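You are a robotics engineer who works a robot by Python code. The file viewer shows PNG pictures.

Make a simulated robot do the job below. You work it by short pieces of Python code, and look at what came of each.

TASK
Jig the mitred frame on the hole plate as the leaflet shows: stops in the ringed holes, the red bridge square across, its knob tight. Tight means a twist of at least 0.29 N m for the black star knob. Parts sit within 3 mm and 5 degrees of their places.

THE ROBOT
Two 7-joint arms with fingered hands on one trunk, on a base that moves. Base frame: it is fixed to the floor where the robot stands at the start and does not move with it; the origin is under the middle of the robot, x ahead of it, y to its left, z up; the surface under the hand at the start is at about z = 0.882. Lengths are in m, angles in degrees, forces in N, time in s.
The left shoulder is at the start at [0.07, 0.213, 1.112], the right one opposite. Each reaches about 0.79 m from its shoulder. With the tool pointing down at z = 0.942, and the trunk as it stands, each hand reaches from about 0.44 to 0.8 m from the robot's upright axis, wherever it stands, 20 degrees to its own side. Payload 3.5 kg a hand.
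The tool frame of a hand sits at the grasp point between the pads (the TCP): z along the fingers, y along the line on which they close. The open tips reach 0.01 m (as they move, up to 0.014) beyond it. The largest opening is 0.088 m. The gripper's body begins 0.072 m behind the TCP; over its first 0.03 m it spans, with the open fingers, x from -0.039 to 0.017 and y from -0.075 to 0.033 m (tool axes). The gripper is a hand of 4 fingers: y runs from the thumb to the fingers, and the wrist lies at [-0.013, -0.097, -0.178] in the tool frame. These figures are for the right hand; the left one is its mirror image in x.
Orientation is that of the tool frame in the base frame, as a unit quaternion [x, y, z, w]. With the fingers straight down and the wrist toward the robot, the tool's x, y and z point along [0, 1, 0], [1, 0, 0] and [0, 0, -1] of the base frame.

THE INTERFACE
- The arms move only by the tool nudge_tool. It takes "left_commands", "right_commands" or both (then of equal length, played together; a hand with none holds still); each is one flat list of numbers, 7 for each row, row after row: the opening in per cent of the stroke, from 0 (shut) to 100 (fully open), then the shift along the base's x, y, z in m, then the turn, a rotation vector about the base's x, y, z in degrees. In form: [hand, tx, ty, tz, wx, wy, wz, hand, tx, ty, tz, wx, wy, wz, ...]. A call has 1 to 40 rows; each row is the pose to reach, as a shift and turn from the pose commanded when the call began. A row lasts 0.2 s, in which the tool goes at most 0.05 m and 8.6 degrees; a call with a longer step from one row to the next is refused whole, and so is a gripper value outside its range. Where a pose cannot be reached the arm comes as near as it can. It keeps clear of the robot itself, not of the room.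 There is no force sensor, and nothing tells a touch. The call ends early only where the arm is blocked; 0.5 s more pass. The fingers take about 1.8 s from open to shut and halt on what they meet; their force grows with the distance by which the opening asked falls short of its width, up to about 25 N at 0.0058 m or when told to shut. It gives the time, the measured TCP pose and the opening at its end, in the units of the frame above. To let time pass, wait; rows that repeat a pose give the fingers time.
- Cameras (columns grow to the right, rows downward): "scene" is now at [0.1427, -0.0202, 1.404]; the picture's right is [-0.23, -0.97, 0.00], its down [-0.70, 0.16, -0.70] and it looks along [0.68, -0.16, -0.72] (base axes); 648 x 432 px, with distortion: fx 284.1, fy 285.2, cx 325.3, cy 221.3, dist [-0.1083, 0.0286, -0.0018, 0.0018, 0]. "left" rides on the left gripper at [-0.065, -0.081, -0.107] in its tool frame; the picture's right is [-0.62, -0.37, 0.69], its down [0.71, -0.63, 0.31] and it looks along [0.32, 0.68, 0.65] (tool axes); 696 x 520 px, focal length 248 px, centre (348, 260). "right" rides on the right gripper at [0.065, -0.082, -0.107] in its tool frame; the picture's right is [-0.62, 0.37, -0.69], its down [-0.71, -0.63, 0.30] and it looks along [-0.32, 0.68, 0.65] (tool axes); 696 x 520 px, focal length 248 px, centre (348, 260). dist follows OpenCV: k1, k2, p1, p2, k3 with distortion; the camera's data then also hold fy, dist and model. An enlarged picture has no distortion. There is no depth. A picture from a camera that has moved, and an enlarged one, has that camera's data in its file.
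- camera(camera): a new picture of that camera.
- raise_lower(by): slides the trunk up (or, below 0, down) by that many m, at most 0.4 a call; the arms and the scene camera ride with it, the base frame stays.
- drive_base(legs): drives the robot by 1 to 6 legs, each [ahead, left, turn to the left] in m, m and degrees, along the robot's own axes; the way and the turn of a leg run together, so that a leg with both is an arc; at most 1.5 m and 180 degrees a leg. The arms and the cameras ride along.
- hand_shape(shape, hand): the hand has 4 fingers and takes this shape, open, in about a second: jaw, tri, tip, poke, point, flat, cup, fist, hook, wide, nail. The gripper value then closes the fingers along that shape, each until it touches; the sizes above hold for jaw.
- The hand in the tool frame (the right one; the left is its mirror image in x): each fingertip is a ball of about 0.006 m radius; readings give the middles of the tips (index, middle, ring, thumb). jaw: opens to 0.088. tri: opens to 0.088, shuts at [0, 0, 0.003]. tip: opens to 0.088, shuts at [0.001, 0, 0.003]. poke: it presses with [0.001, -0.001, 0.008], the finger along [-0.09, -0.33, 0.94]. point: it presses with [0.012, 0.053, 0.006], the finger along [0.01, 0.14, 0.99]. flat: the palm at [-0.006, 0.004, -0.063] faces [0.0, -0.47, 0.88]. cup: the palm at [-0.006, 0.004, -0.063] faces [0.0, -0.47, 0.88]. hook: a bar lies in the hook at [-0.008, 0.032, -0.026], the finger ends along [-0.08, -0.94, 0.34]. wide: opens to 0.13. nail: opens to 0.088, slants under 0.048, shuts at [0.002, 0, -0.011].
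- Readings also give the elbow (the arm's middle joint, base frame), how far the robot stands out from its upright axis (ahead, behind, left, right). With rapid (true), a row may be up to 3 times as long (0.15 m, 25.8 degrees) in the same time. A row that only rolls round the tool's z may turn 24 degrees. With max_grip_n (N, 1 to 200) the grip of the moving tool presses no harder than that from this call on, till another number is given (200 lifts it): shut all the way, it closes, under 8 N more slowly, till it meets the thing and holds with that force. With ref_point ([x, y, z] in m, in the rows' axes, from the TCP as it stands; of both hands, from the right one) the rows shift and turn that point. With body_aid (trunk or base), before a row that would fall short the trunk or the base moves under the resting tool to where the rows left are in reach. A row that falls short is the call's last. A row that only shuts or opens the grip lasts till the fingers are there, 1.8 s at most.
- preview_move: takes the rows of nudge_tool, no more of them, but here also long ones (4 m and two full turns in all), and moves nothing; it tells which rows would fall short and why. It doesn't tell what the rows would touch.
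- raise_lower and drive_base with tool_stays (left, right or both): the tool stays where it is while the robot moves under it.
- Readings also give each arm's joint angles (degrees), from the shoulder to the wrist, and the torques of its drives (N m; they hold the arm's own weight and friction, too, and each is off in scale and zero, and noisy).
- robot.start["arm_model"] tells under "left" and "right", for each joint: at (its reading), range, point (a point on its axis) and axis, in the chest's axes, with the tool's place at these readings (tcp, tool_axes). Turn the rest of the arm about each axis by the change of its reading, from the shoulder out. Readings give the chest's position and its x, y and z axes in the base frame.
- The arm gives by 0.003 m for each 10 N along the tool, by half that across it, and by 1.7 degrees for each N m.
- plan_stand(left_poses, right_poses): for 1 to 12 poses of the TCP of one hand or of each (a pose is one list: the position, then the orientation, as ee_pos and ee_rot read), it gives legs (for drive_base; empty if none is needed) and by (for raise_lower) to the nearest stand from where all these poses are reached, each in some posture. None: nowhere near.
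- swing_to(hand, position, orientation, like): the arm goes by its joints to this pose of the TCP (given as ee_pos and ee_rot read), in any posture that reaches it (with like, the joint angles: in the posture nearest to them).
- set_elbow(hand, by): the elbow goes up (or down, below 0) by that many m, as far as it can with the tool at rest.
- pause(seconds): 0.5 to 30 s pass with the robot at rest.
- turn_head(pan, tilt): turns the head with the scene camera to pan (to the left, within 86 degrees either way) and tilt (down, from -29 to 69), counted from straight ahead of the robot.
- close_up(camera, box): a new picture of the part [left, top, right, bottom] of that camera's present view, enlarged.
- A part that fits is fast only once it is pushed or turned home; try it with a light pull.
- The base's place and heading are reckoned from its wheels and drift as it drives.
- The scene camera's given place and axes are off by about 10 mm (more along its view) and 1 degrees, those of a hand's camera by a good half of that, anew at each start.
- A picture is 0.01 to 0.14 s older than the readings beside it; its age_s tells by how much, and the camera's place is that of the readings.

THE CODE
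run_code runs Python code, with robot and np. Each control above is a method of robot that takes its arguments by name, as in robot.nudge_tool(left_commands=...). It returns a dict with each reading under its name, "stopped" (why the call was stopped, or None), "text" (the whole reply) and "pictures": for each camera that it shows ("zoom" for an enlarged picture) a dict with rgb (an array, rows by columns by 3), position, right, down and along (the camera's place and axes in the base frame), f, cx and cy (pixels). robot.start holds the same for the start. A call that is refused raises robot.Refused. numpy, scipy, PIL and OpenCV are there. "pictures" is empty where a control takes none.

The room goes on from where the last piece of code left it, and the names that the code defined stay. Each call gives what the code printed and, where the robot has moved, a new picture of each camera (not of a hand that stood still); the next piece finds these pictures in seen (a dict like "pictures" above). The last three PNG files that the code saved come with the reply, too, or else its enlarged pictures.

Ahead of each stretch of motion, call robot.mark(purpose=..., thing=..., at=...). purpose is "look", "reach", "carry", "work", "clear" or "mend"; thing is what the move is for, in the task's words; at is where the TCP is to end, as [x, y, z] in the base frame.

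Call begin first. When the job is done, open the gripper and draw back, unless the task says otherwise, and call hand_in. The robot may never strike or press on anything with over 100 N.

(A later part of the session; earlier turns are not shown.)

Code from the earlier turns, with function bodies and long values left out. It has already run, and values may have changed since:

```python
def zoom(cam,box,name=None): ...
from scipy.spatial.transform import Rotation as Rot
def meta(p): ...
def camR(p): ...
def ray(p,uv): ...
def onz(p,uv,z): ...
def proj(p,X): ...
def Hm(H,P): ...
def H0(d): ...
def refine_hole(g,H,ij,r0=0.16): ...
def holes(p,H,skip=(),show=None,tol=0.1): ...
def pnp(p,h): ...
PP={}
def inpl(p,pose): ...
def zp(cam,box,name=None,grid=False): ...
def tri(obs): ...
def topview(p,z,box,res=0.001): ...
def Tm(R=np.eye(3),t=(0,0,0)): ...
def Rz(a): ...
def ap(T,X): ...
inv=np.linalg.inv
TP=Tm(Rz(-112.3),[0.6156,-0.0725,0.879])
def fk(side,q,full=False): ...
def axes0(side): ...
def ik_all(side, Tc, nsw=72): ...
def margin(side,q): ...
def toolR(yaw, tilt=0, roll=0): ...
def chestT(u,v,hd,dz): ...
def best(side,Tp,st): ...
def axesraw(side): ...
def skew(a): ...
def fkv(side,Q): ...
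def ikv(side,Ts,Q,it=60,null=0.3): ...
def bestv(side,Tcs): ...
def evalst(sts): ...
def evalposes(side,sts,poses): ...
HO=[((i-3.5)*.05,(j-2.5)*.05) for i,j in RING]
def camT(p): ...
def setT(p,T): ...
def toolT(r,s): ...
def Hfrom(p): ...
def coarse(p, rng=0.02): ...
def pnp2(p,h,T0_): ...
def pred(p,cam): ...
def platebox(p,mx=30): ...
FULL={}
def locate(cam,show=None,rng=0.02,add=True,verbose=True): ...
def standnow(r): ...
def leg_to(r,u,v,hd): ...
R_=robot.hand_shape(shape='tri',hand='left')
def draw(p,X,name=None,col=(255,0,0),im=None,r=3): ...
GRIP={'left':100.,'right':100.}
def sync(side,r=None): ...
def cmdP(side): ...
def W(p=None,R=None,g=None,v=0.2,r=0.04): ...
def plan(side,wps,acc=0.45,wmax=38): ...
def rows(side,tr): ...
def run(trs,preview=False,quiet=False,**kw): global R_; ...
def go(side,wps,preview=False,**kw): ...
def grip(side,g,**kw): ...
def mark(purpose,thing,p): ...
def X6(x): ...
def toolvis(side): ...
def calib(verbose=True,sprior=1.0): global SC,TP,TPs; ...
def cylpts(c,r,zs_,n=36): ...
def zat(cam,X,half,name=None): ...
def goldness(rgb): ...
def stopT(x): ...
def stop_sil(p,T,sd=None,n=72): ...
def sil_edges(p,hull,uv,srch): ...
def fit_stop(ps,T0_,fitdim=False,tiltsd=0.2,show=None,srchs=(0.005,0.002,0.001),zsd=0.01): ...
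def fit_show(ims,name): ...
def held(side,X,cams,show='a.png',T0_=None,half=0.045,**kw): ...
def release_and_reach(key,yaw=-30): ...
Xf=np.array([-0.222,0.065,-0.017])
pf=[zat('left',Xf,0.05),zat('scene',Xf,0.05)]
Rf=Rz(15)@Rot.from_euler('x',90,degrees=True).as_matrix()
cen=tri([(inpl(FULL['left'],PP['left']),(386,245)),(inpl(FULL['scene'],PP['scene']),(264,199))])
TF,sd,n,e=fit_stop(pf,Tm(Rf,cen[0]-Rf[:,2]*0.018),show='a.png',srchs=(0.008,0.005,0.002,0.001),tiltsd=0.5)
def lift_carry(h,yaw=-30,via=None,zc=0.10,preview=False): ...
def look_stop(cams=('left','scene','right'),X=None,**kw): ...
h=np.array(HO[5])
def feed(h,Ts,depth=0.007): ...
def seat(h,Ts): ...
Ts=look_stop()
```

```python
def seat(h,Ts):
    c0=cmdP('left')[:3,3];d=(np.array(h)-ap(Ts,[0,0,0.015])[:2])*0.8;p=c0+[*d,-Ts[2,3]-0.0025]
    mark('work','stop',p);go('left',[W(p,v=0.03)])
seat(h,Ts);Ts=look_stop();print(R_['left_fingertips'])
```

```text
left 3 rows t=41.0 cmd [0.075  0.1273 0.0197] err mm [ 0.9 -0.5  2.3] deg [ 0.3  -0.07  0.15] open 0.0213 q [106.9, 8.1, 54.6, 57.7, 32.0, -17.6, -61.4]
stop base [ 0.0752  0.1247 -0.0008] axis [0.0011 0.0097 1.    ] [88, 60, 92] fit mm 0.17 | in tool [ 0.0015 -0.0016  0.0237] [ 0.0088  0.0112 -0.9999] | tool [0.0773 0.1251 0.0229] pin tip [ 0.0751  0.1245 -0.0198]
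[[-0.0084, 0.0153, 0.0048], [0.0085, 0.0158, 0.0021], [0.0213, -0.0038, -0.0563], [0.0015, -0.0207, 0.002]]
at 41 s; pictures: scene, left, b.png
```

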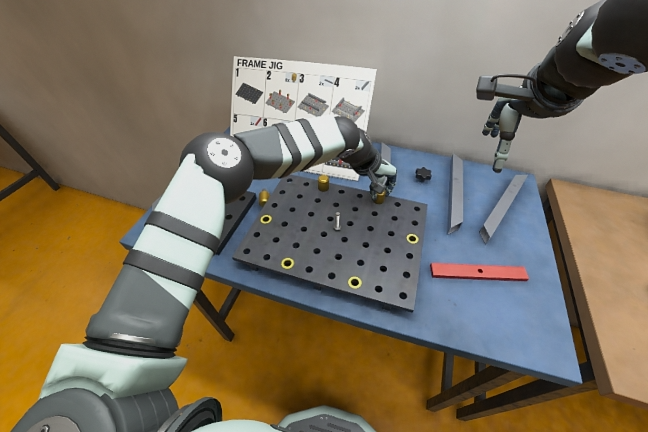

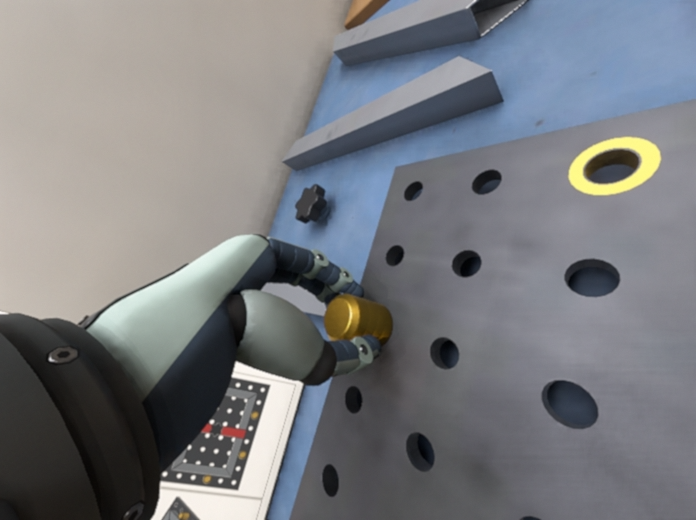

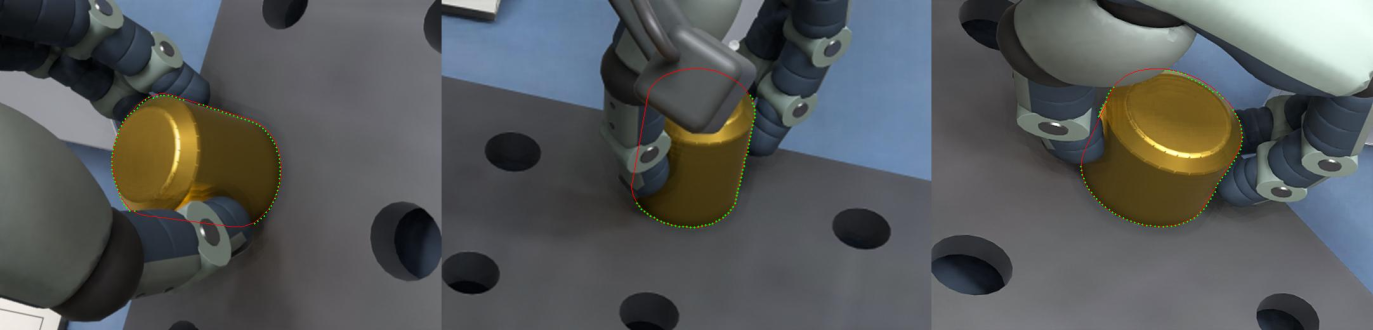

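```python
e=release_and_reach('b2')
lift_carry(HO[3],-45,via=[W((-0.03,0.04,0.112),-35,v=0.17,r=0.08)],preview=True);
```

```text
left 19 rows t=47.1 cmd [-0.3462  0.0313  0.0125] err mm [-0.4 -0.9  1. ] deg [-0.11 -0.11  0.22] open 0.0513 q [116.5, 53.5, 35.2, 58.5, 25.1, -41.0, -93.0]
stop in tool [-0.0002  0.0007  0.0144]
24 rows: every row is in reach
left fingertips at the last pose, as now bent (base frame): [[0.572, -0.276, 0.927], [0.587, -0.27, 0.928], [0.584, -0.231, 0.978], [0.555, -0.215, 0.928]]
at 47 s; pictures: scene, left, 210_zoom.png
```

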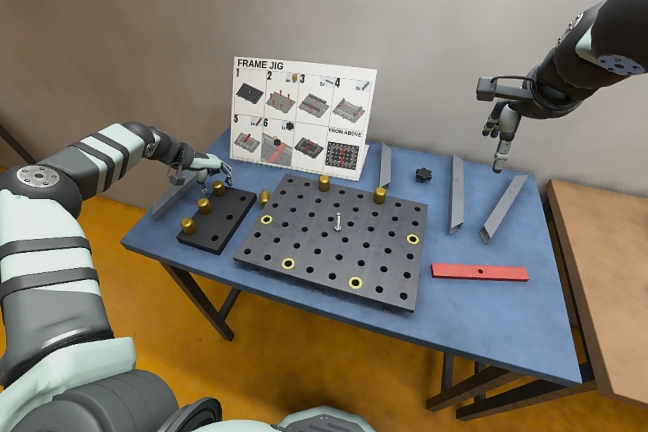

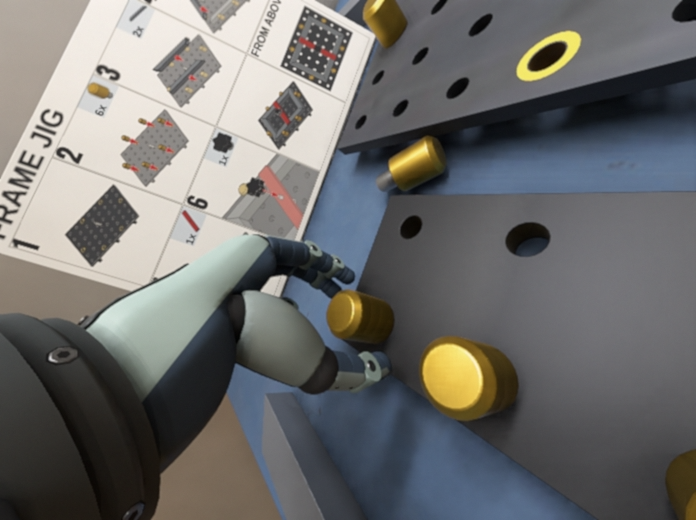

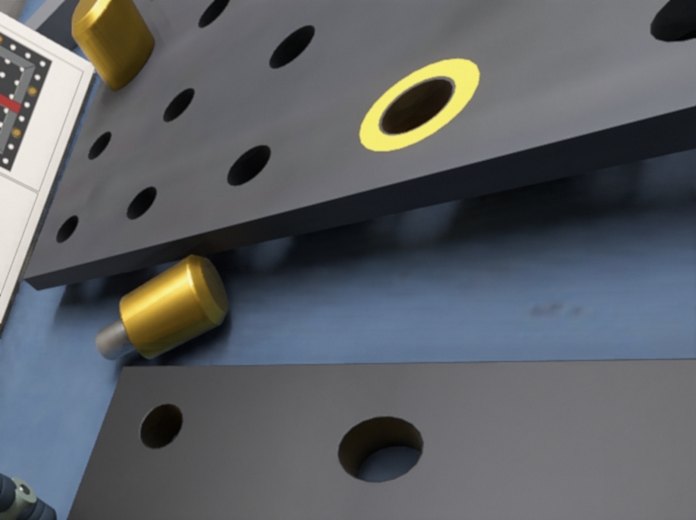

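```python
h=np.array(HO[3]);lift_carry(h,-45,via=[W((-0.03,0.04,0.112),-35,v=0.17,r=0.08)])
print(R_['left_fingertips']);Ts=look_stop()
```

```text
left 24 rows t=55.0 cmd [0.1754 0.0266 0.0485] err mm [-1.3  0.2  3.4] deg [-0.06 -0.19 -0.22] open 0.0228 q [115.5, 7.3, 60.0, 82.4, 33.6, -8.4, -52.8]
[[-0.007, 0.0165, 0.0031], [0.0077, 0.0169, 0.002], [0.0214, -0.0037, -0.0548], [-0.0003, -0.0205, 0.0023]]
stop base [0.1748 0.0245 0.0243] axis [-0.0052  0.0354  0.9994] [57, 36, 15] fit mm 0.12 | in tool [ 0.0002 -0.0006  0.026 ] [ 0.0272  0.0249 -0.9993] | tool [0.1753 0.0247 0.0502] pin tip [0.1749 0.0238 0.0053]
at 55 s; pictures: scene, left, b.png
```

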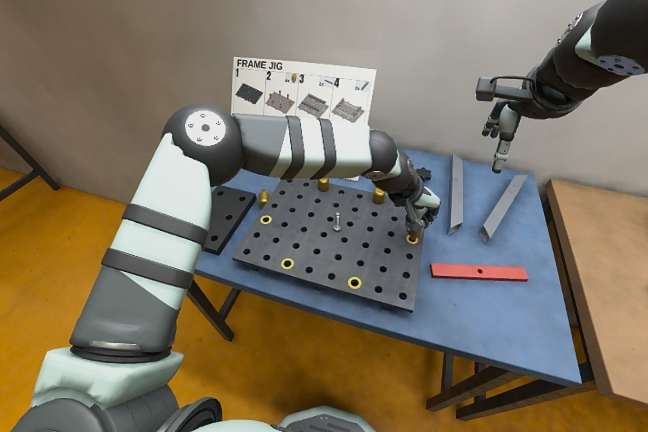

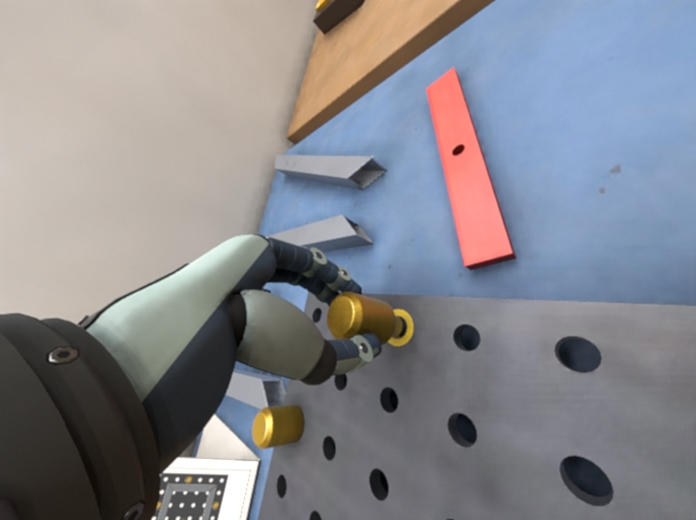

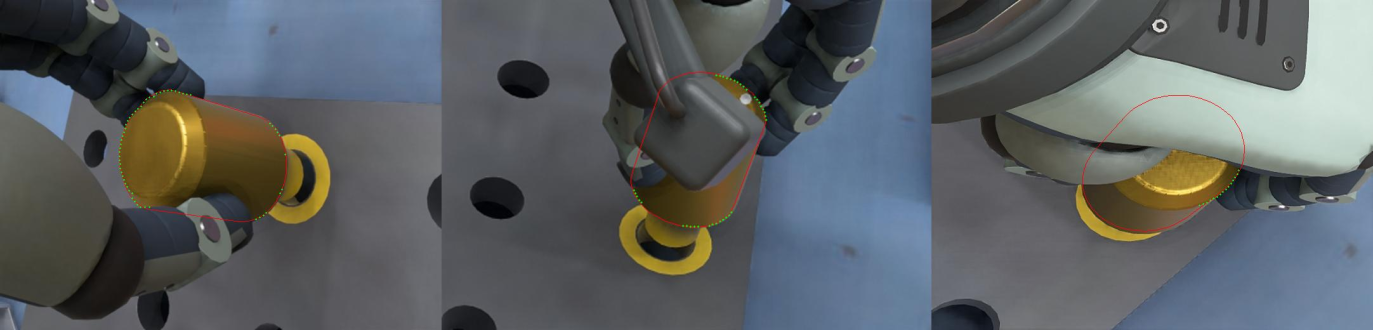

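```python
feed(h,Ts);Ts=look_stop()
```

```text
left 4 rows t=56.3 cmd [0.1755 0.0279 0.0362] err mm [ 1.1 -1.   1.4] deg [-0.06 -0.19 -0.22] open 0.0221 q [114.2, 6.6, 59.4, 82.0, 32.8, -7.3, -52.9]
stop base [0.1752 0.0233 0.0131] axis [0.0782 0.0524 0.9956] [57, 29, 40] fit mm 0.17 | in tool [ 0.0005 -0.0025  0.0256] [-0.0196  0.0965 -0.9951] | tool [0.1772 0.0247 0.0386] pin tip [ 0.1737  0.0223 -0.0059]
at 56 s; pictures: scene, left, b.png
```

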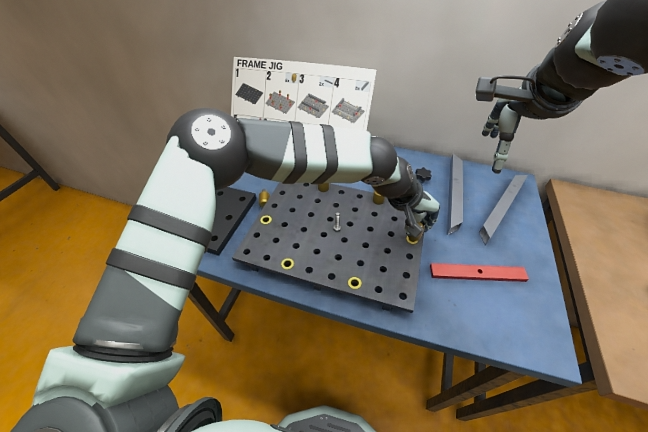

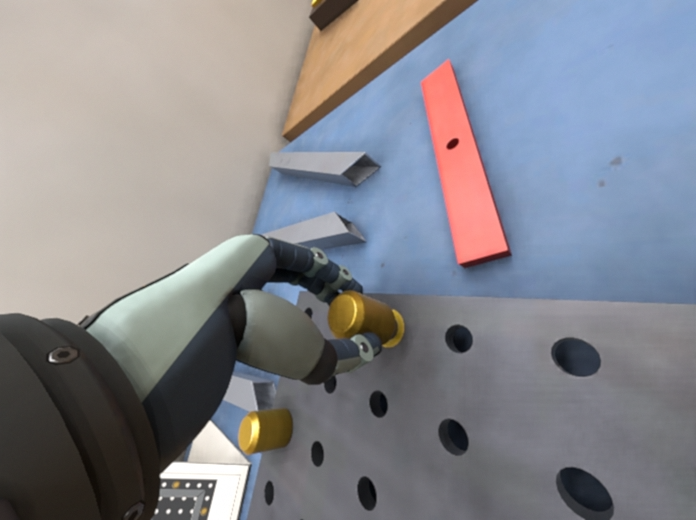

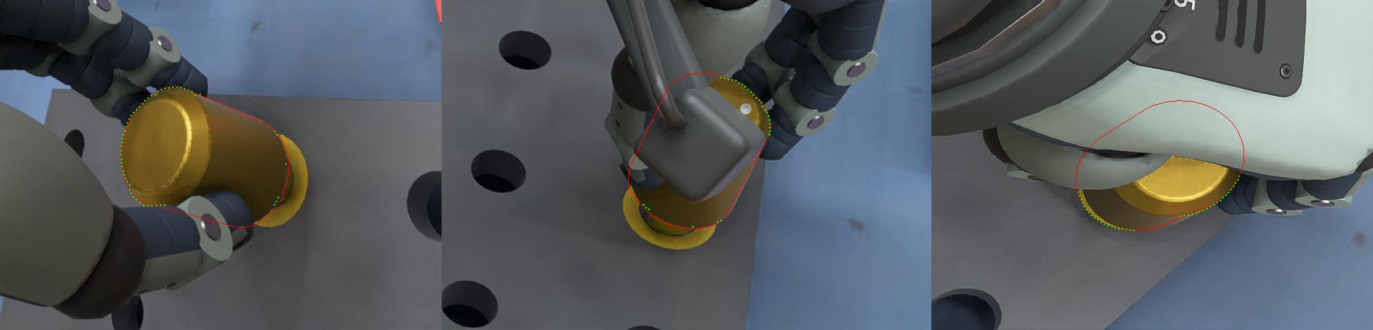

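```python
c0=cmdP('left')[:3,3];p=c0+[-0.0018,0,-0.0155]
mark('work','stop',p);go('left',[W(c0+[-0.0016,0,-0.003],v=0.015,r=0),W(p,v=0.03)])
Ts=look_stop();print(R_['left_fingertips'])
```

```text
left 4 rows t=57.4 cmd [0.1737 0.0279 0.0207] err mm [ 1.5 -1.5  3.5] deg [ 0.04 -0.54 -0.11] open 0.0224 q [112.7, 6.8, 58.4, 82.2, 31.5, -5.9, -53.5]
stop base [ 0.1753  0.0244 -0.0008] axis [0.0112 0.0347 0.9993] [81, 60, 41] fit mm 0.21 | in tool [-0.0003 -0.001   0.0252] [ 0.0148  0.0386 -0.9991] | tool [0.1756 0.0253 0.0244] pin tip [ 0.175   0.0238 -0.0198]
[[-0.0075, 0.0169, 0.0037], [0.0077, 0.0169, 0.002], [0.0214, -0.0037, -0.0548], [-0.0002, -0.0186, 0.0021]]
at 57 s; pictures: scene, left, b.png
```

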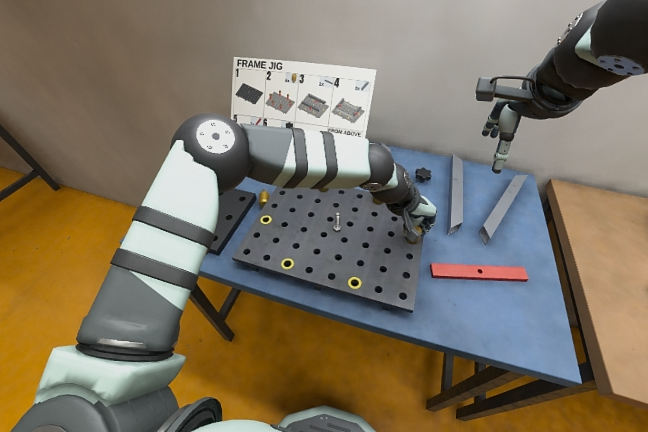

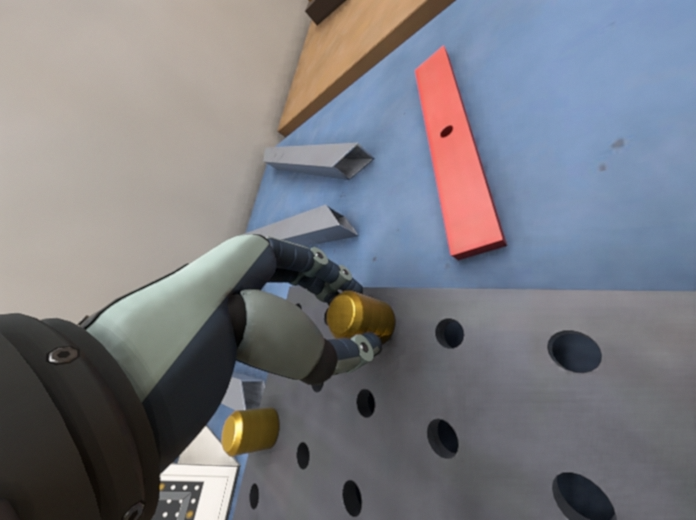

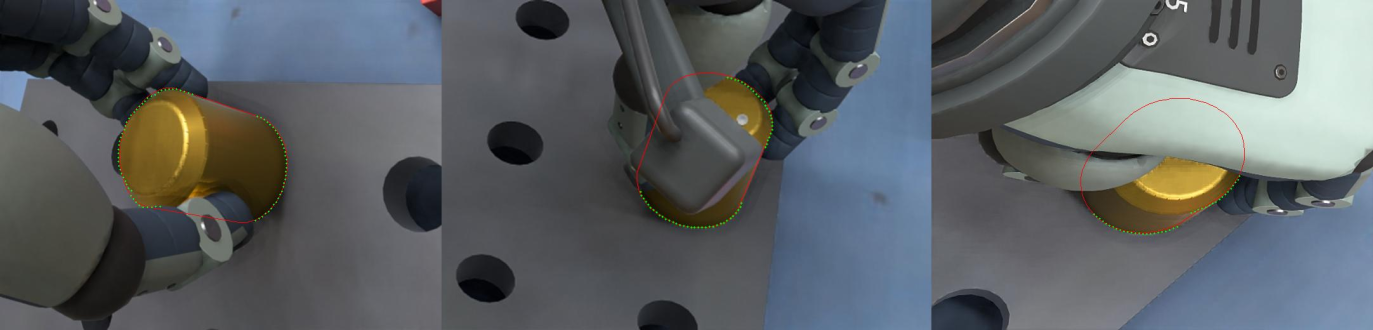

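```python
e=release_and_reach('b1')
assert abs(e[0])<0.0025 and abs(e[1])<0.003
h=np.array(HO[1]);r=lift_carry(h,-55,zc=0.092,preview=True)
assert 'every row is in reach' in r['text']
lift_carry(h,-55,zc=0.092);print(R_['left_fingertips']);Ts=look_stop()
```

```text
left 21 rows t=64.1 cmd [-0.3462 -0.0387  0.0125] err mm [-1.1 -0.4  1.5] deg [-0.21 -0.35 -0.04] open 0.0509 q [131.3, 68.1, 32.6, 78.0, 36.8, -30.8, -101.6]
stop in tool [-0.0011  0.0015  0.0135]
20 rows: every row is in reach
left fingertips at the last pose, as now bent (base frame): [[0.466, -0.127, 0.927], [0.479, -0.124, 0.928], [0.485, -0.085, 0.978], [0.458, -0.064, 0.928]]
left 20 rows t=71.1 cmd [ 0.0753 -0.1237  0.0485] err mm [-0.9  1.4  1. ] deg [0.02 0.12 0.02] open 0.025 q [127.9, 34.4, 55.1, 126.7, 31.2, 2.0, -56.4]
[[-0.0072, 0.0175, 0.0023], [0.007, 0.0176, 0.0033], [0.0211, -0.0039, -0.0548], [0.0, -0.02, 0.0018]]
stop base [ 0.0747 -0.1247  0.0235] axis [ 0.0294 -0.0348  0.999 ] [84, 84] fit mm 0.19 | in tool [ 0.0004 -0.0007  0.0252] [-0.0432  0.0009 -0.9991] | tool [ 0.0756 -0.1246  0.0487] pin tip [ 0.0741 -0.124   0.0045]
at 71 s; pictures: scene, left, b.png
```

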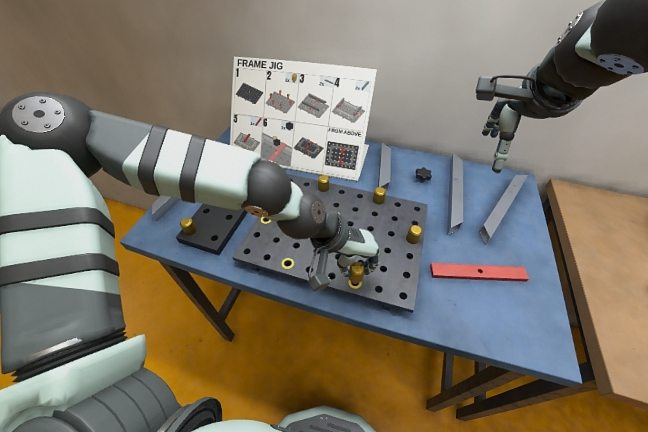

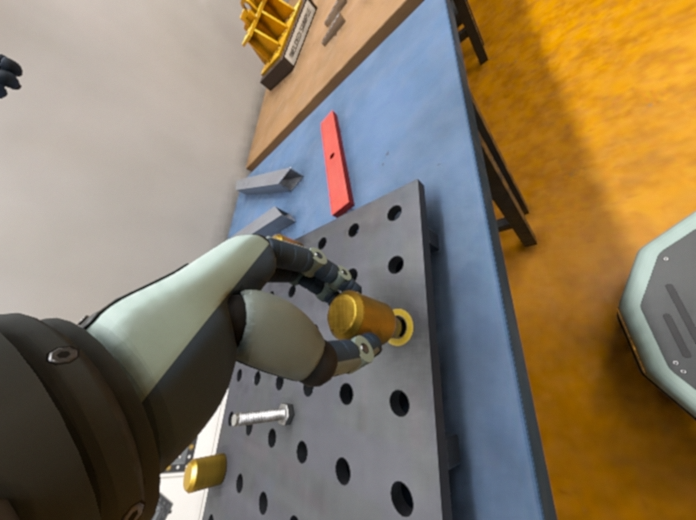

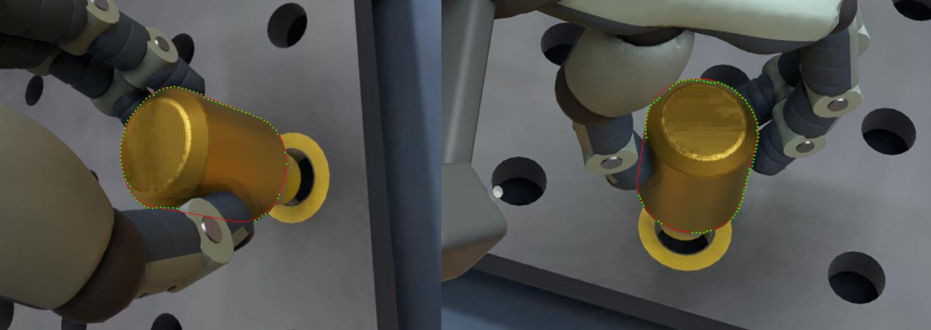

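```python
feed(h-[0.0005,0],Ts);Ts=look_stop()
Q=inv(toolvis('left'))@Ts
if Q[2,3]>0.0238 and Ts[2,2]>0.994:
    seat(h,Ts);Ts=look_stop()
```

```text
left 4 rows t=72.2 cmd [ 0.0756 -0.1246  0.037 ] err mm [0.2 1.3 0.9] deg [0.02 0.12 0.02] open 0.0238 q [126.4, 34.0, 54.4, 127.0, 30.4, 4.0, -56.9]
stop base [ 0.0758 -0.1253  0.0132] axis [ 0.0243 -0.0907  0.9956] [86, 72] fit mm 0.16 | in tool [ 0.0014 -0.0002  0.0253] [-0.0862 -0.0348 -0.9957] | tool [ 0.0768 -0.1264  0.0386] pin tip [ 0.0753 -0.1236 -0.0057]
left 4 rows t=73.3 cmd [ 0.0747 -0.1233  0.0213] err mm [-0.1 -0.4  3. ] deg [0.08 0.02 0.02] open 0.0228 q [124.4, 33.6, 53.3, 126.5, 29.1, 6.0, -58.5]
stop base [ 0.0752 -0.125  -0.0007] axis [ 0.0192 -0.0386  0.9991] [96, 97] fit mm 0.17 | in tool [ 0.0003 -0.0006  0.0253] [-0.04   -0.0072 -0.9992] | tool [ 0.0759 -0.125   0.0246] pin tip [ 0.0748 -0.1243 -0.0197]
at 73 s; pictures: scene, left, b.png
```

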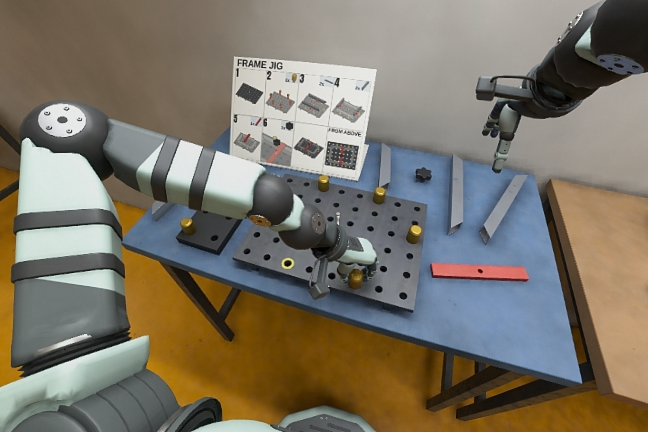

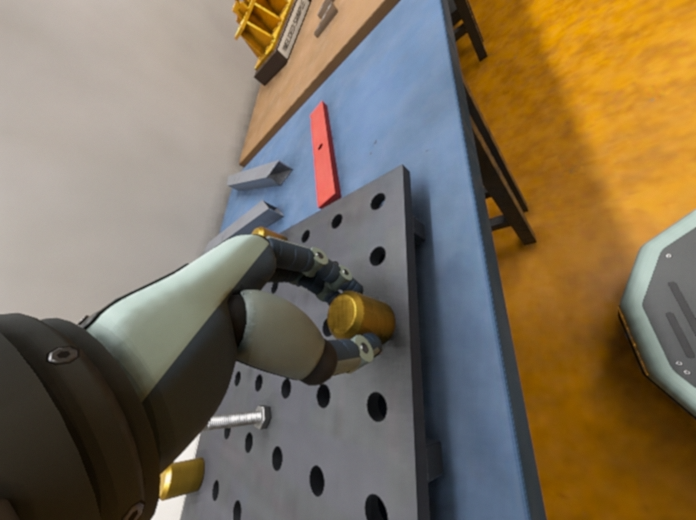

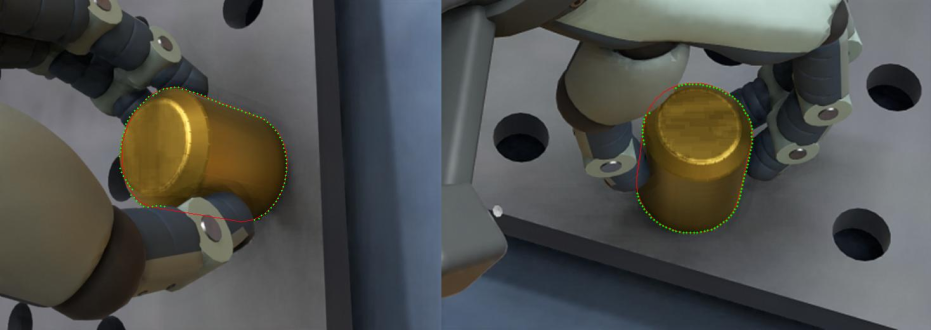

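```python
e=release_and_reach('b0')
assert abs(e[0])<0.0025 and abs(e[1])<0.003
h=np.array(HO[0]);r=lift_carry(h,-42,zc=0.08,preview=True)
assert 'every row is in reach' in r['text']
lift_carry(h,-42,zc=0.08);print(R_['left_fingertips']);Ts=look_stop()
```

```text
left 18 rows t=78.9 cmd [-0.3462 -0.1087  0.0125] err mm [ 1.1 -0.8  0.9] deg [-0.35 -0.01  0.07] open 0.0513 q [149.1, 85.8, 31.5, 91.6, 56.4, -19.9, -111.8]
stop in tool [ 0.0002 -0.0005  0.0132]
15 rows: every row is in reach
left fingertips at the last pose, as now bent (base frame): [[0.529, 0.012, 0.927], [0.542, 0.019, 0.928], [0.539, 0.058, 0.978], [0.509, 0.073, 0.928]]
left 15 rows t=85.0 cmd [-0.0746 -0.1233  0.0485] err mm [-1.1 -1.4  0.8] deg [-0.21 -0.17 -0.19] open 0.0228 q [138.4, 62.9, 43.8, 130.7, 40.4, -2.1, -68.6]
[[-0.0068, 0.018, 0.003], [0.0072, 0.0168, 0.0029], [0.0214, -0.0028, -0.0548], [-0.0002, -0.0184, 0.0025]]
stop base [-0.0749 -0.1258  0.0236] axis [ 0.0178 -0.0172  0.9997] [74, 84] fit mm 0.17 | in tool [ 0.0004 -0.0001  0.0256] [-0.0297  0.0001 -0.9996] | tool [-0.0746 -0.1259  0.0491] pin tip [-0.0753 -0.1255  0.0046]
at 85 s; pictures: scene, left, b.png
```

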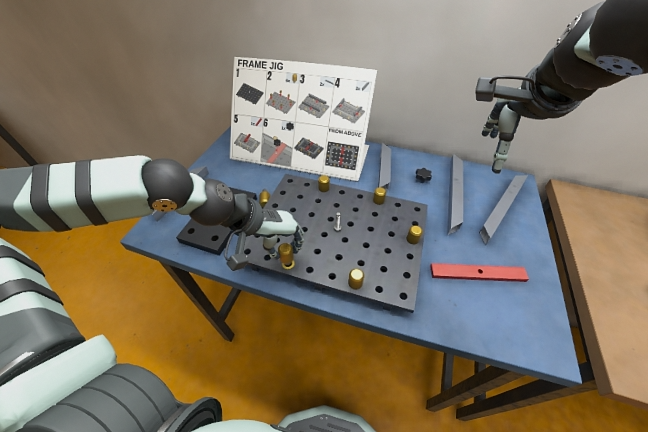

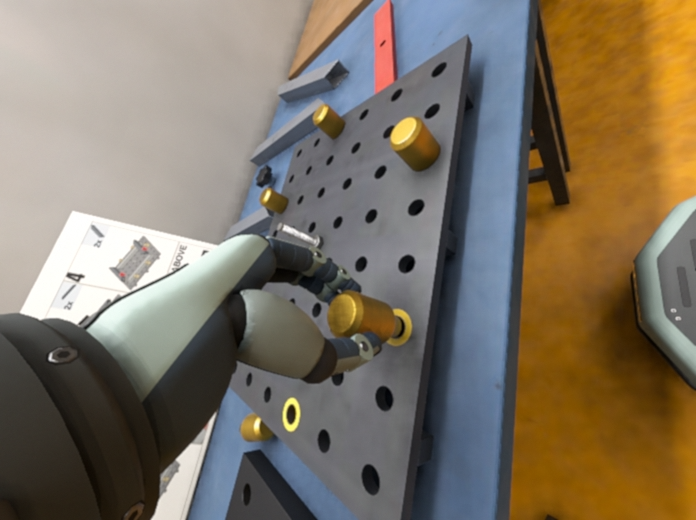

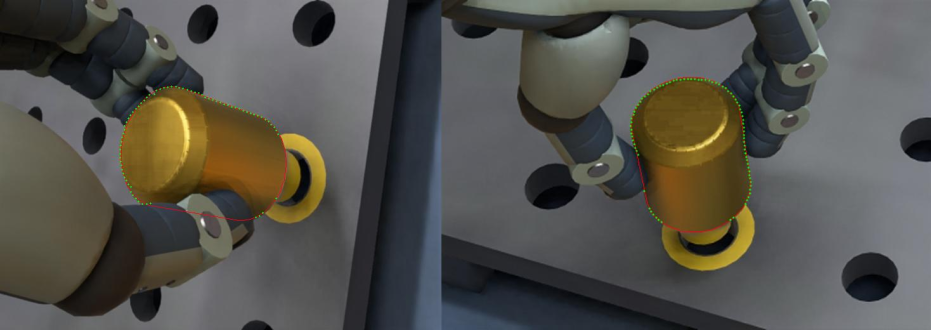

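```python
feed(h-[0.0005,-0.0002],Ts);Ts=look_stop()
Q=inv(toolvis('left'))@Ts
if Q[2,3]>0.0238 and Ts[2,2]>0.994:
    seat(h,Ts);Ts=look_stop()
```

```text
left 4 rows t=86.2 cmd [-0.0749 -0.1226  0.0369] err mm [ 0.2 -3.5  1.2] deg [-0.21 -0.17 -0.19] open 0.0227 q [136.6, 62.8, 43.0, 130.9, 38.9, -0.1, -69.5]
stop base [-0.0742 -0.1254  0.0126] axis [ 0.0365 -0.0462  0.9983] [82, 85] fit mm 0.14 | in tool [0.0012 0.0002 0.0256] [-0.0629 -0.0088 -0.998 ] | tool [-0.0735 -0.1262  0.0382] pin tip [-0.0749 -0.1245 -0.0063]
left 3 rows t=87.1 cmd [-0.0759 -0.1217  0.0218] err mm [ 1.8 -1.9  3.1] deg [-0.31 -0.23  0.06] open 0.023 q [134.2, 62.4, 42.1, 130.4, 36.9, 1.8, -71.0]
stop base [-0.0745 -0.1251 -0.0007] axis [ 0.0297 -0.0216  0.9993] [94, 108] fit mm 0.14 | in tool [ 0.0009 -0.0002  0.0253] [-0.0409  0.0048 -0.9992] | tool [-0.0738 -0.1255  0.0247] pin tip [-0.0751 -0.1247 -0.0197]
at 87 s; pictures: scene, left, b.png
```

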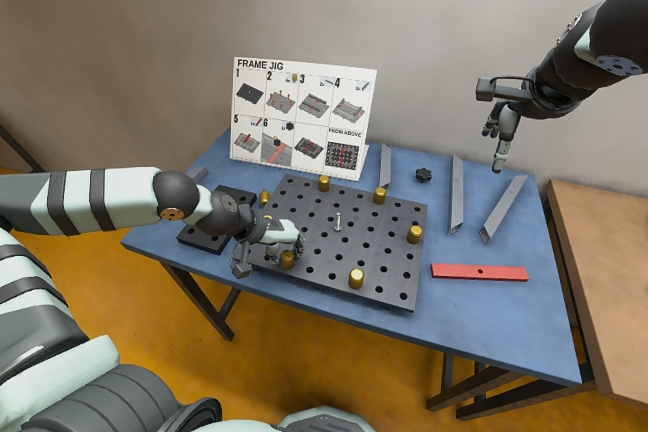

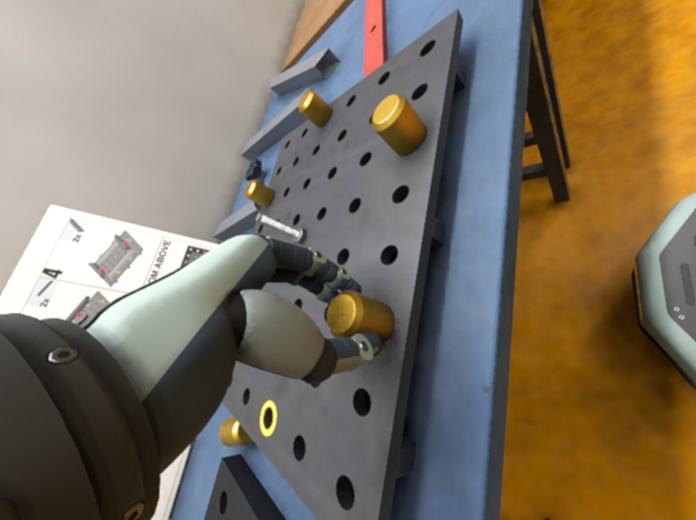

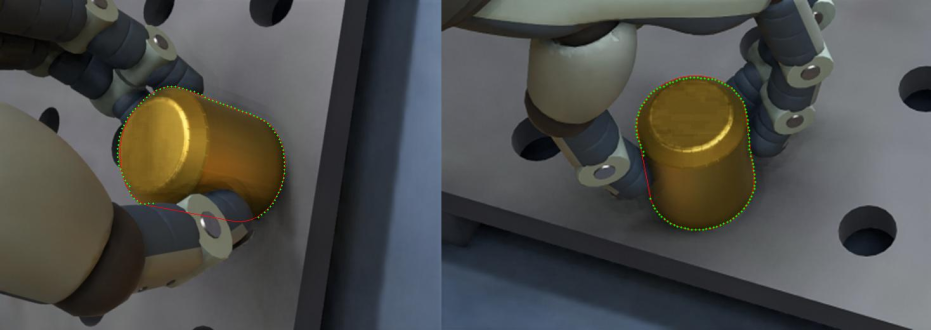

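```python
calib(True,0.05)
st=(*standnow(R_),0.0);print(st)
def chestnow():
    return inv(TP)@Tm(np.array(R_['chest axes']).T,R_['chest position'])
def check(side,poses):
    Ts=[inv(chestnow())@Tm(toolR(*v[1:]),v[0]) for v in poses];m,Q,pt=bestv(side,Ts)
    for v,a,q,p in zip(poses,m,Q,pt): print(v,int(a),q.round(),'elbow',ap(chestnow(),p[3]).round(2),'wrist',ap(chestnow(),p[5]).round(2))
print(toolR(-64,35)[:,2],toolR(-64,-55)[:,2])
check('left',[((-0.232,0.077,-0.013),-76,0)]+[((-0.26,0.11,-0.014),y,t) for y in [-70,-50,-30] for t in [-35,35]]+[((-0.175,-0.025,0.017),y,t) for y in [-60,-30,0,20] for t in [-55,55]])
im=draw(pf[0],ap(TF,cylpts((0,0),0.0076,[-0.018],40)),r=1);im=draw(pf[0],ap(TF,cylpts((0,0),0.0076,[-0.021],40)),'a.png',col=(0,255,0),im=im,r=1)
```

```text
left [ 0.14 -0.01  0.12  1.26 -7.05 -7.58] +- [0.07 0.07 0.07 0.95 0.57 0.91]
right [-0.33 -0.36 -0.54  1.92  0.47 -6.92] +- [0.08 0.07 0.08 1.01 0.77 1.01]
scene [  0.86  -0.3   -0.18  -3.98   3.91 -13.61] +- [0.07 0.07 0.07 0.74 1.12 1.1 ]
scale%,z,tilt,stands [-0.03  2.5   0.01  0.03 -0.03  5.84 -2.83  0.37  1.53 -4.11] +- [0.05 1.3  0.06 0.05 0.11 0.91 0.78 0.07 0.5  0.5 ] rms 0.45
(np.float64(0.13585448755253726), np.float64(-0.5397707408307763), np.float64(2.932783983657714), 0.0)
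[-0.2514  0.5155 -0.8192] [ 0.3591 -0.7362 -0.5736]
((-0.232, 0.077, -0.013), -76, 0) -8 [  91.   27.   36.   17.   -0.  -82. -102.] elbow [-0.19 -0.21  0.19] wrist [-0.33  0.06  0.16]
((-0.26, 0.11, -0.014), -70, -35) -178 [  60.    6.   60.    2.    2. -115.  -77.] elbow [-0.22 -0.22  0.18] wrist [-0.3   0.05  0.08]
((-0.26, 0.11, -0.014), -70, 35) 55 [ 109.   42.   24.   62.  -12.  -29. -116.] elbow [-0.28 -0.27  0.28] wrist [-0.32 -0.01  0.14]
((-0.26, 0.11, -0.014), -50, -35) -142 [  60.   12.   66.    2.    2. -115.  -65.] elbow [-0.24 -0.23  0.18] wrist [-0.35  0.03  0.1 ]
((-0.26, 0.11, -0.014), -50, 35) 58 [ 111.   46.   35.   74.    8.   -6. -113.] elbow [-0.29 -0.28  0.29] wrist [-0.28 -0.02  0.14]
((-0.26, 0.11, -0.014), -30, -35) -113 [  64.   13.   64.    2.    0. -106.  -53.] elbow [-0.25 -0.24  0.19] wrist [-0.36  0.02  0.1 ]
((-0.26, 0.11, -0.014), -30, 35) 59 [111.  42.  40.  78.  22.  12. -96.] elbow [-0.28 -0.26  0.29] wrist [-0.23 -0.02  0.14]
((-0.175, -0.025, 0.017), -60, -55) -17 [  86.   33.   51.   26.   -1. -106.  -56.] elbow [-0.19 -0.21  0.16] wrist [-0.33  0.04  0.11]
((-0.175, -0.025, 0.017), -60, 55) 18 [ 135.   60.   11.  125.  -12.   31. -143.] elbow [-0.34 -0.36  0.32] wrist [-0.19 -0.19  0.13]
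((-0.175, -0.025, 0.017), -30, -55) 45 [ 96.  52.  40.  57. -29. -70. -22.] elbow [-0.31 -0.29  0.23] wrist [-0.36 -0.03  0.11]
((-0.175, -0.025, 0.017), -30, 55) 19 [122.  36.  37. 125.  54.  58. -62.] elbow [-0.25 -0.26  0.34] wrist [-0.1  -0.18  0.13]
((-0.175, -0.025, 0.017), 0, -55) 52 [ 92.  75.  68.  92.  12. -29. -40.] elbow [-0.36 -0.39  0.22] wrist [-0.33 -0.12  0.11]
((-0.175, -0.025, 0.017), 0, 55) 16 [124.  -7.  20. 109.  66.  19.  -7.] elbow [-0.05 -0.22  0.37] wrist [-0.04 -0.12  0.13]
((-0.175, -0.025, 0.017), 20, -55) 36 [133.  50. -10. 107. -38.   3.  -9.] elbow [-0.32 -0.33  0.34] wrist [-0.29 -0.17  0.11]
((-0.175, -0.025, 0.017), 20, 55) 9 [119. -14.  16.  91.  70.  -4.  -5.] elbow [-0.01 -0.21  0.34] wrist [-0.01 -0.07  0.13]
at 87 s; pictures: a.png
```

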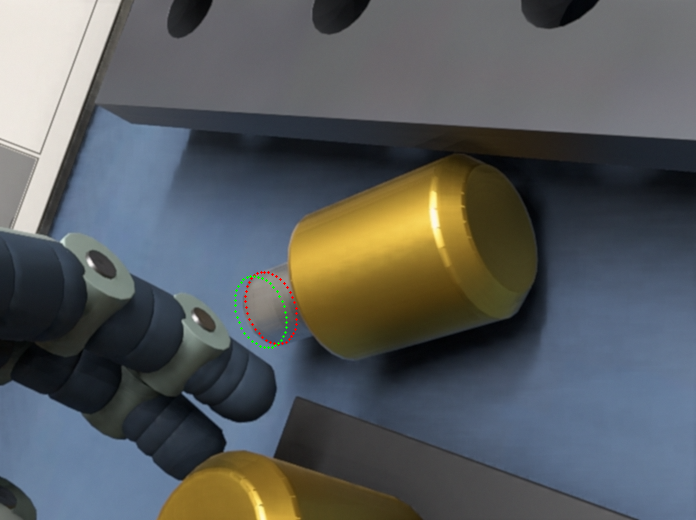

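```python
a_=TF[:3,2]*[1,1,0];a_/=np.linalg.norm(a_);n_=np.array([-a_[1],a_[0],0]);B0=TF[:3,3]
th=B0+a_*0.036-n_*0.006+a_*0.007;ix=B0-a_*0.019+n_*0.002-a_*0.006
mid=(th+ix)/2;yawF=np.degrees(np.arctan2(-(ix-th)[0],(ix-th)[1]));print(th,ix,mid,yawF,np.linalg.norm(ix-th))
RF=toolR(yawF,-18);pF=mid+[0,0,0.002]-RF@[-0.001,-0.0005,0.003];print(pF)
c0=cmdP('left')[:3,3]
wp=[W(c0+[0,0,0.03],v=0.12,r=0),W([*c0[:2],0.085],-35,r=0.03),W(pF+[-0.008,-0.01,0.09],RF,80,r=0.04),W(pF+[-0.006,0.002,0.05],v=0.1)]
r=go('left',wp,preview=True)
if 'every row is in reach' in r['text']:
    mark('clear','stop',c0+[0,0,0.06]);grip('left',56,quiet=True)
    mark('mend','fallen stop',pF);go('left',wp)
    R_=robot.hand_shape(shape='tip',hand='left');GRIP['left']=100;print(R_['left_fingertips'],R_['left_opening'])
    for k in ['left','scene']: locate(k)
    print(toolvis('left'),cmdP('left'))
    zat('left',mid+[0,0,0.02],0.07,'a.png');zat('scene',mid+[0,0,0.03],0.08,'b.png')
```

```text
[-0.2132  0.025  -0.0173] [-0.2361  0.0895 -0.0173] [-0.2247  0.0573 -0.0173] 19.479956773736994 0.06846897107449476
[-0.2266  0.0571 -0.0128]
14 rows: every row is in reach
left fingertips at the last pose, as now bent (base frame): [[0.769, 0.113, 0.919], [0.768, 0.126, 0.915], [0.75, 0.159, 0.966], [0.732, 0.121, 0.917]]
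left 14 rows t=91.9 cmd [-0.2326  0.0591  0.0372] err mm [ 0.5 -1.3  1.5] deg [-0.08 -0.13 -0.02] open 0.0723 q [122.8, 53.3, 43.1, 87.6, 34.8, -0.2, -30.8]
[[0.0001, 0.0454, 0.0032], [0.0081, -0.0025, -0.0351], [0.0208, -0.0062, -0.0468], [-0.0001, -0.0501, 0.0012]] 0.078
left holes 8 err 0.04 off pred mm [-0.2687 -0.9135 -0.751 ] deg [ 0.044   0.0019 -0.0689]
scene holes 43 err 0.05 off pred mm [ 0.0749 -0.1878  0.1701] deg [ 0.0065 -0.0086  0.0028]
[[-0.8956 -0.3349  0.2927 -0.2315]
 [-0.3183  0.9423  0.104   0.0583]
 [-0.3106 -0.     -0.9505  0.0379]
 [ 0.      0.      0.      1.    ]] [[-0.8966 -0.3335  0.2913 -0.2326]
 [-0.3172  0.9428  0.1031  0.0591]
 [-0.309  -0.     -0.9511  0.0372]
 [ 0.      0.      0.      1.    ]]
at 96 s; pictures: scene, left, a.png, b.png
```

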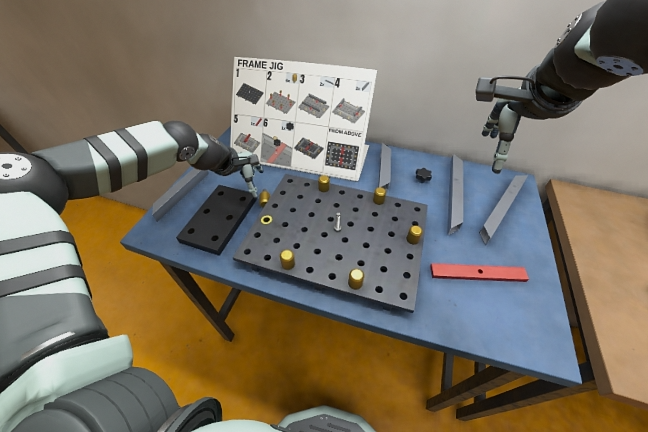

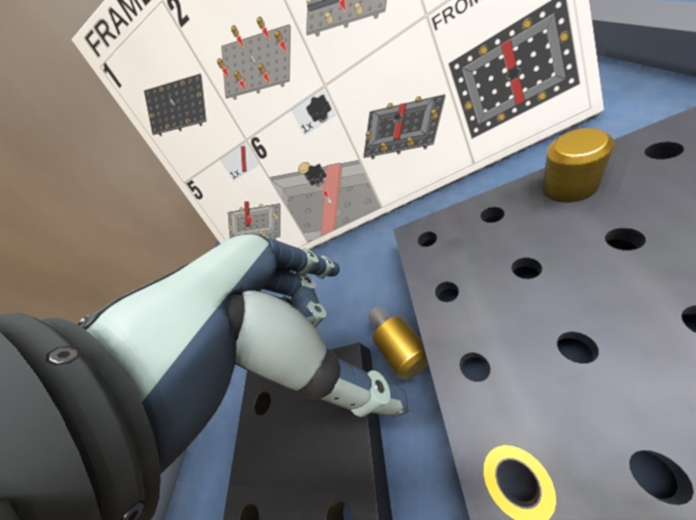

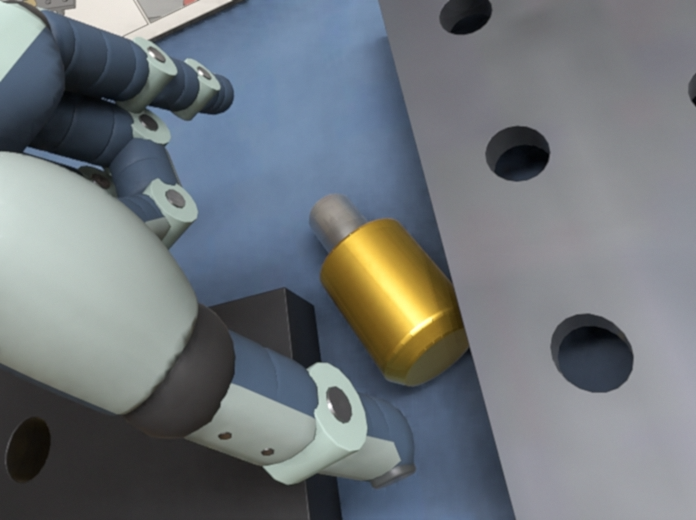

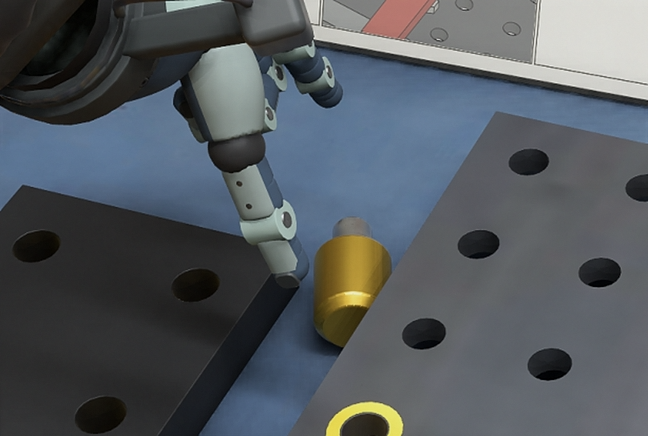

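```python
off=cmdP('left')[:3,3]-toolvis('left')[:3,3];pc=pF+off*[1,1,1.5]
go('left',[W(pc+[-0.002,0,0.035],g=77,v=0.05,r=0.01),W(pc+[-0.001,0,0.02],g=77,v=0.04)])
for k in ['left','scene']: locate(k,verbose=False)
Tt=toolvis('left');tips=ap(Tt,R_['left_fingertips']);print(R_['left_fingertips'],'\n',tips,'\n want',ix,th,Tt[:3,3],pF)
draw(zat('left',mid+[0,0,0.01],0.06),tips[[0,3]],'a.png');draw(zat('scene',mid+[0,0,0.015],0.06),tips[[0,3]],'b.png');
```

```text
left 5 rows t=99.4 cmd [-0.2286  0.0579  0.0062] err mm [0.4 1.5 0.2] deg [-0.07 -0.03  0.23] open 0.0649 q [117.6, 53.4, 44.3, 87.3, 31.7, 2.5, -31.5]
[[-0.0001, 0.0364, 0.0043], [0.0066, -0.0029, -0.04], [0.0208, -0.0062, -0.0468], [0.0, -0.0381, 0.0029]] 
 [[-0.2391  0.0942  0.0019]
 [-0.2449  0.0505  0.0419]
 [-0.2585  0.0421  0.044 ]
 [-0.2147  0.0239  0.0032]] 
 want [-0.2361  0.0895 -0.0173] [-0.2132  0.025  -0.0173] [-0.2283  0.0595  0.006 ] [-0.2266  0.0571 -0.0128]
at 99 s; pictures: scene, left, a.png, b.png
```

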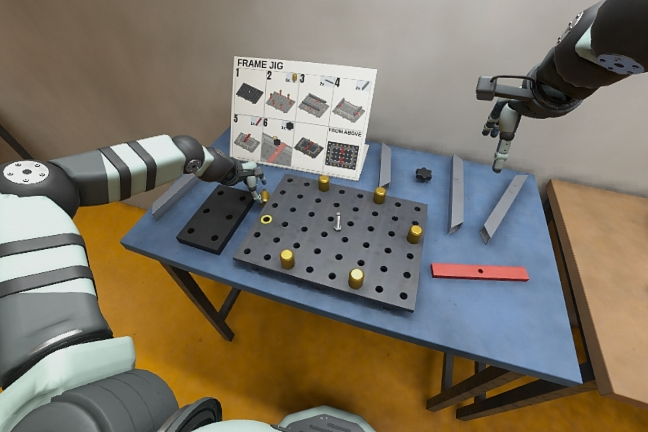

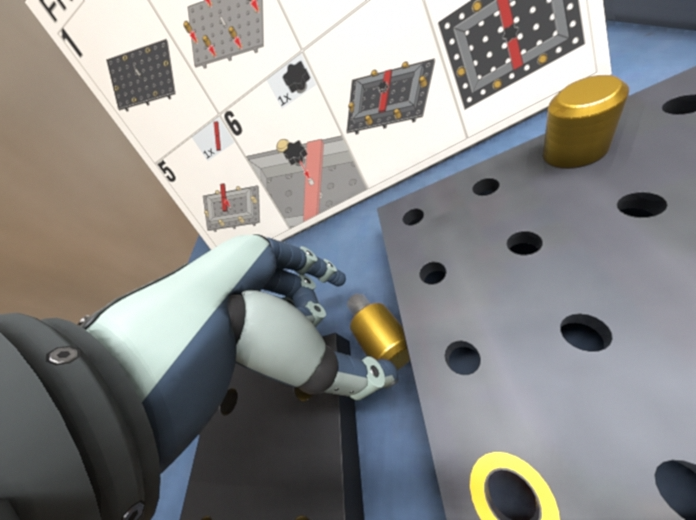

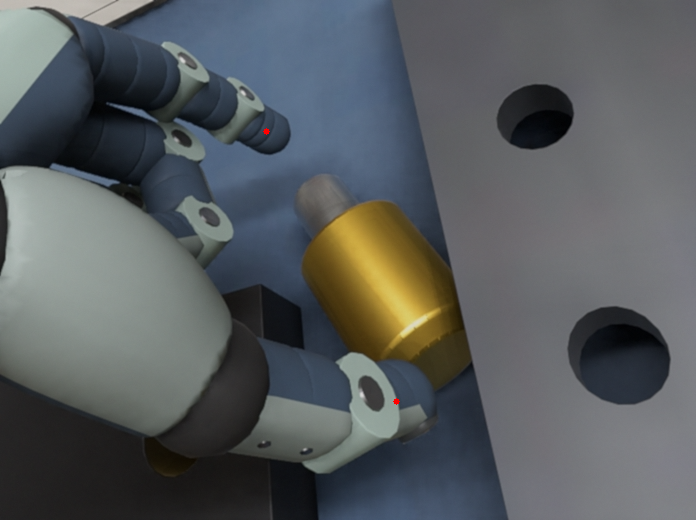

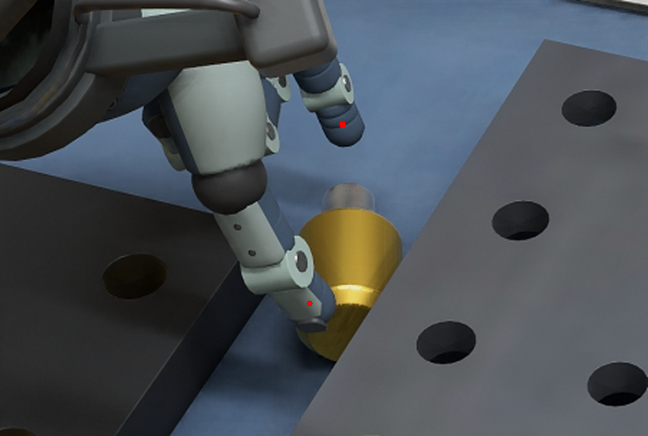

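```python
c0=cmdP('left')[:3,3]
go('left',[W(c0+[0.0012,-0.0018,-0.004],g=81.5,v=0.02,r=0),W(c0+[0.0014,-0.002,-0.0175],g=81.5,v=0.03)])
for k in ['left','scene']: locate(k,verbose=False)
Tt=toolvis('left');tips=ap(Tt,R_['left_fingertips']);print(tips[[0,3]])
pf=[zat('left',mid,0.055),zat('scene',mid,0.055)]
TF2,sd,n,e=fit_stop(pf,TF,show='a.png',srchs=(0.004,0.002,0.001));print(TF2[:3,3],TF2[:3,2],n,e)
```

```text
left 4 rows t=100.7 cmd [-0.2272  0.0559 -0.0113] err mm [ 1.2 -1.3  1. ] deg [ 0.   -0.19  0.15] open 0.0716 q [115.7, 53.7, 43.7, 88.2, 29.5, 4.3, -31.5]
[[-0.2393  0.0949 -0.0134]
 [-0.2102  0.015  -0.0129]]
[-0.2266  0.066  -0.0165] [ 0.4353 -0.9002 -0.0109] [89, 40] 0.07166893478329467
at 101 s; pictures: scene, left, a.png
```

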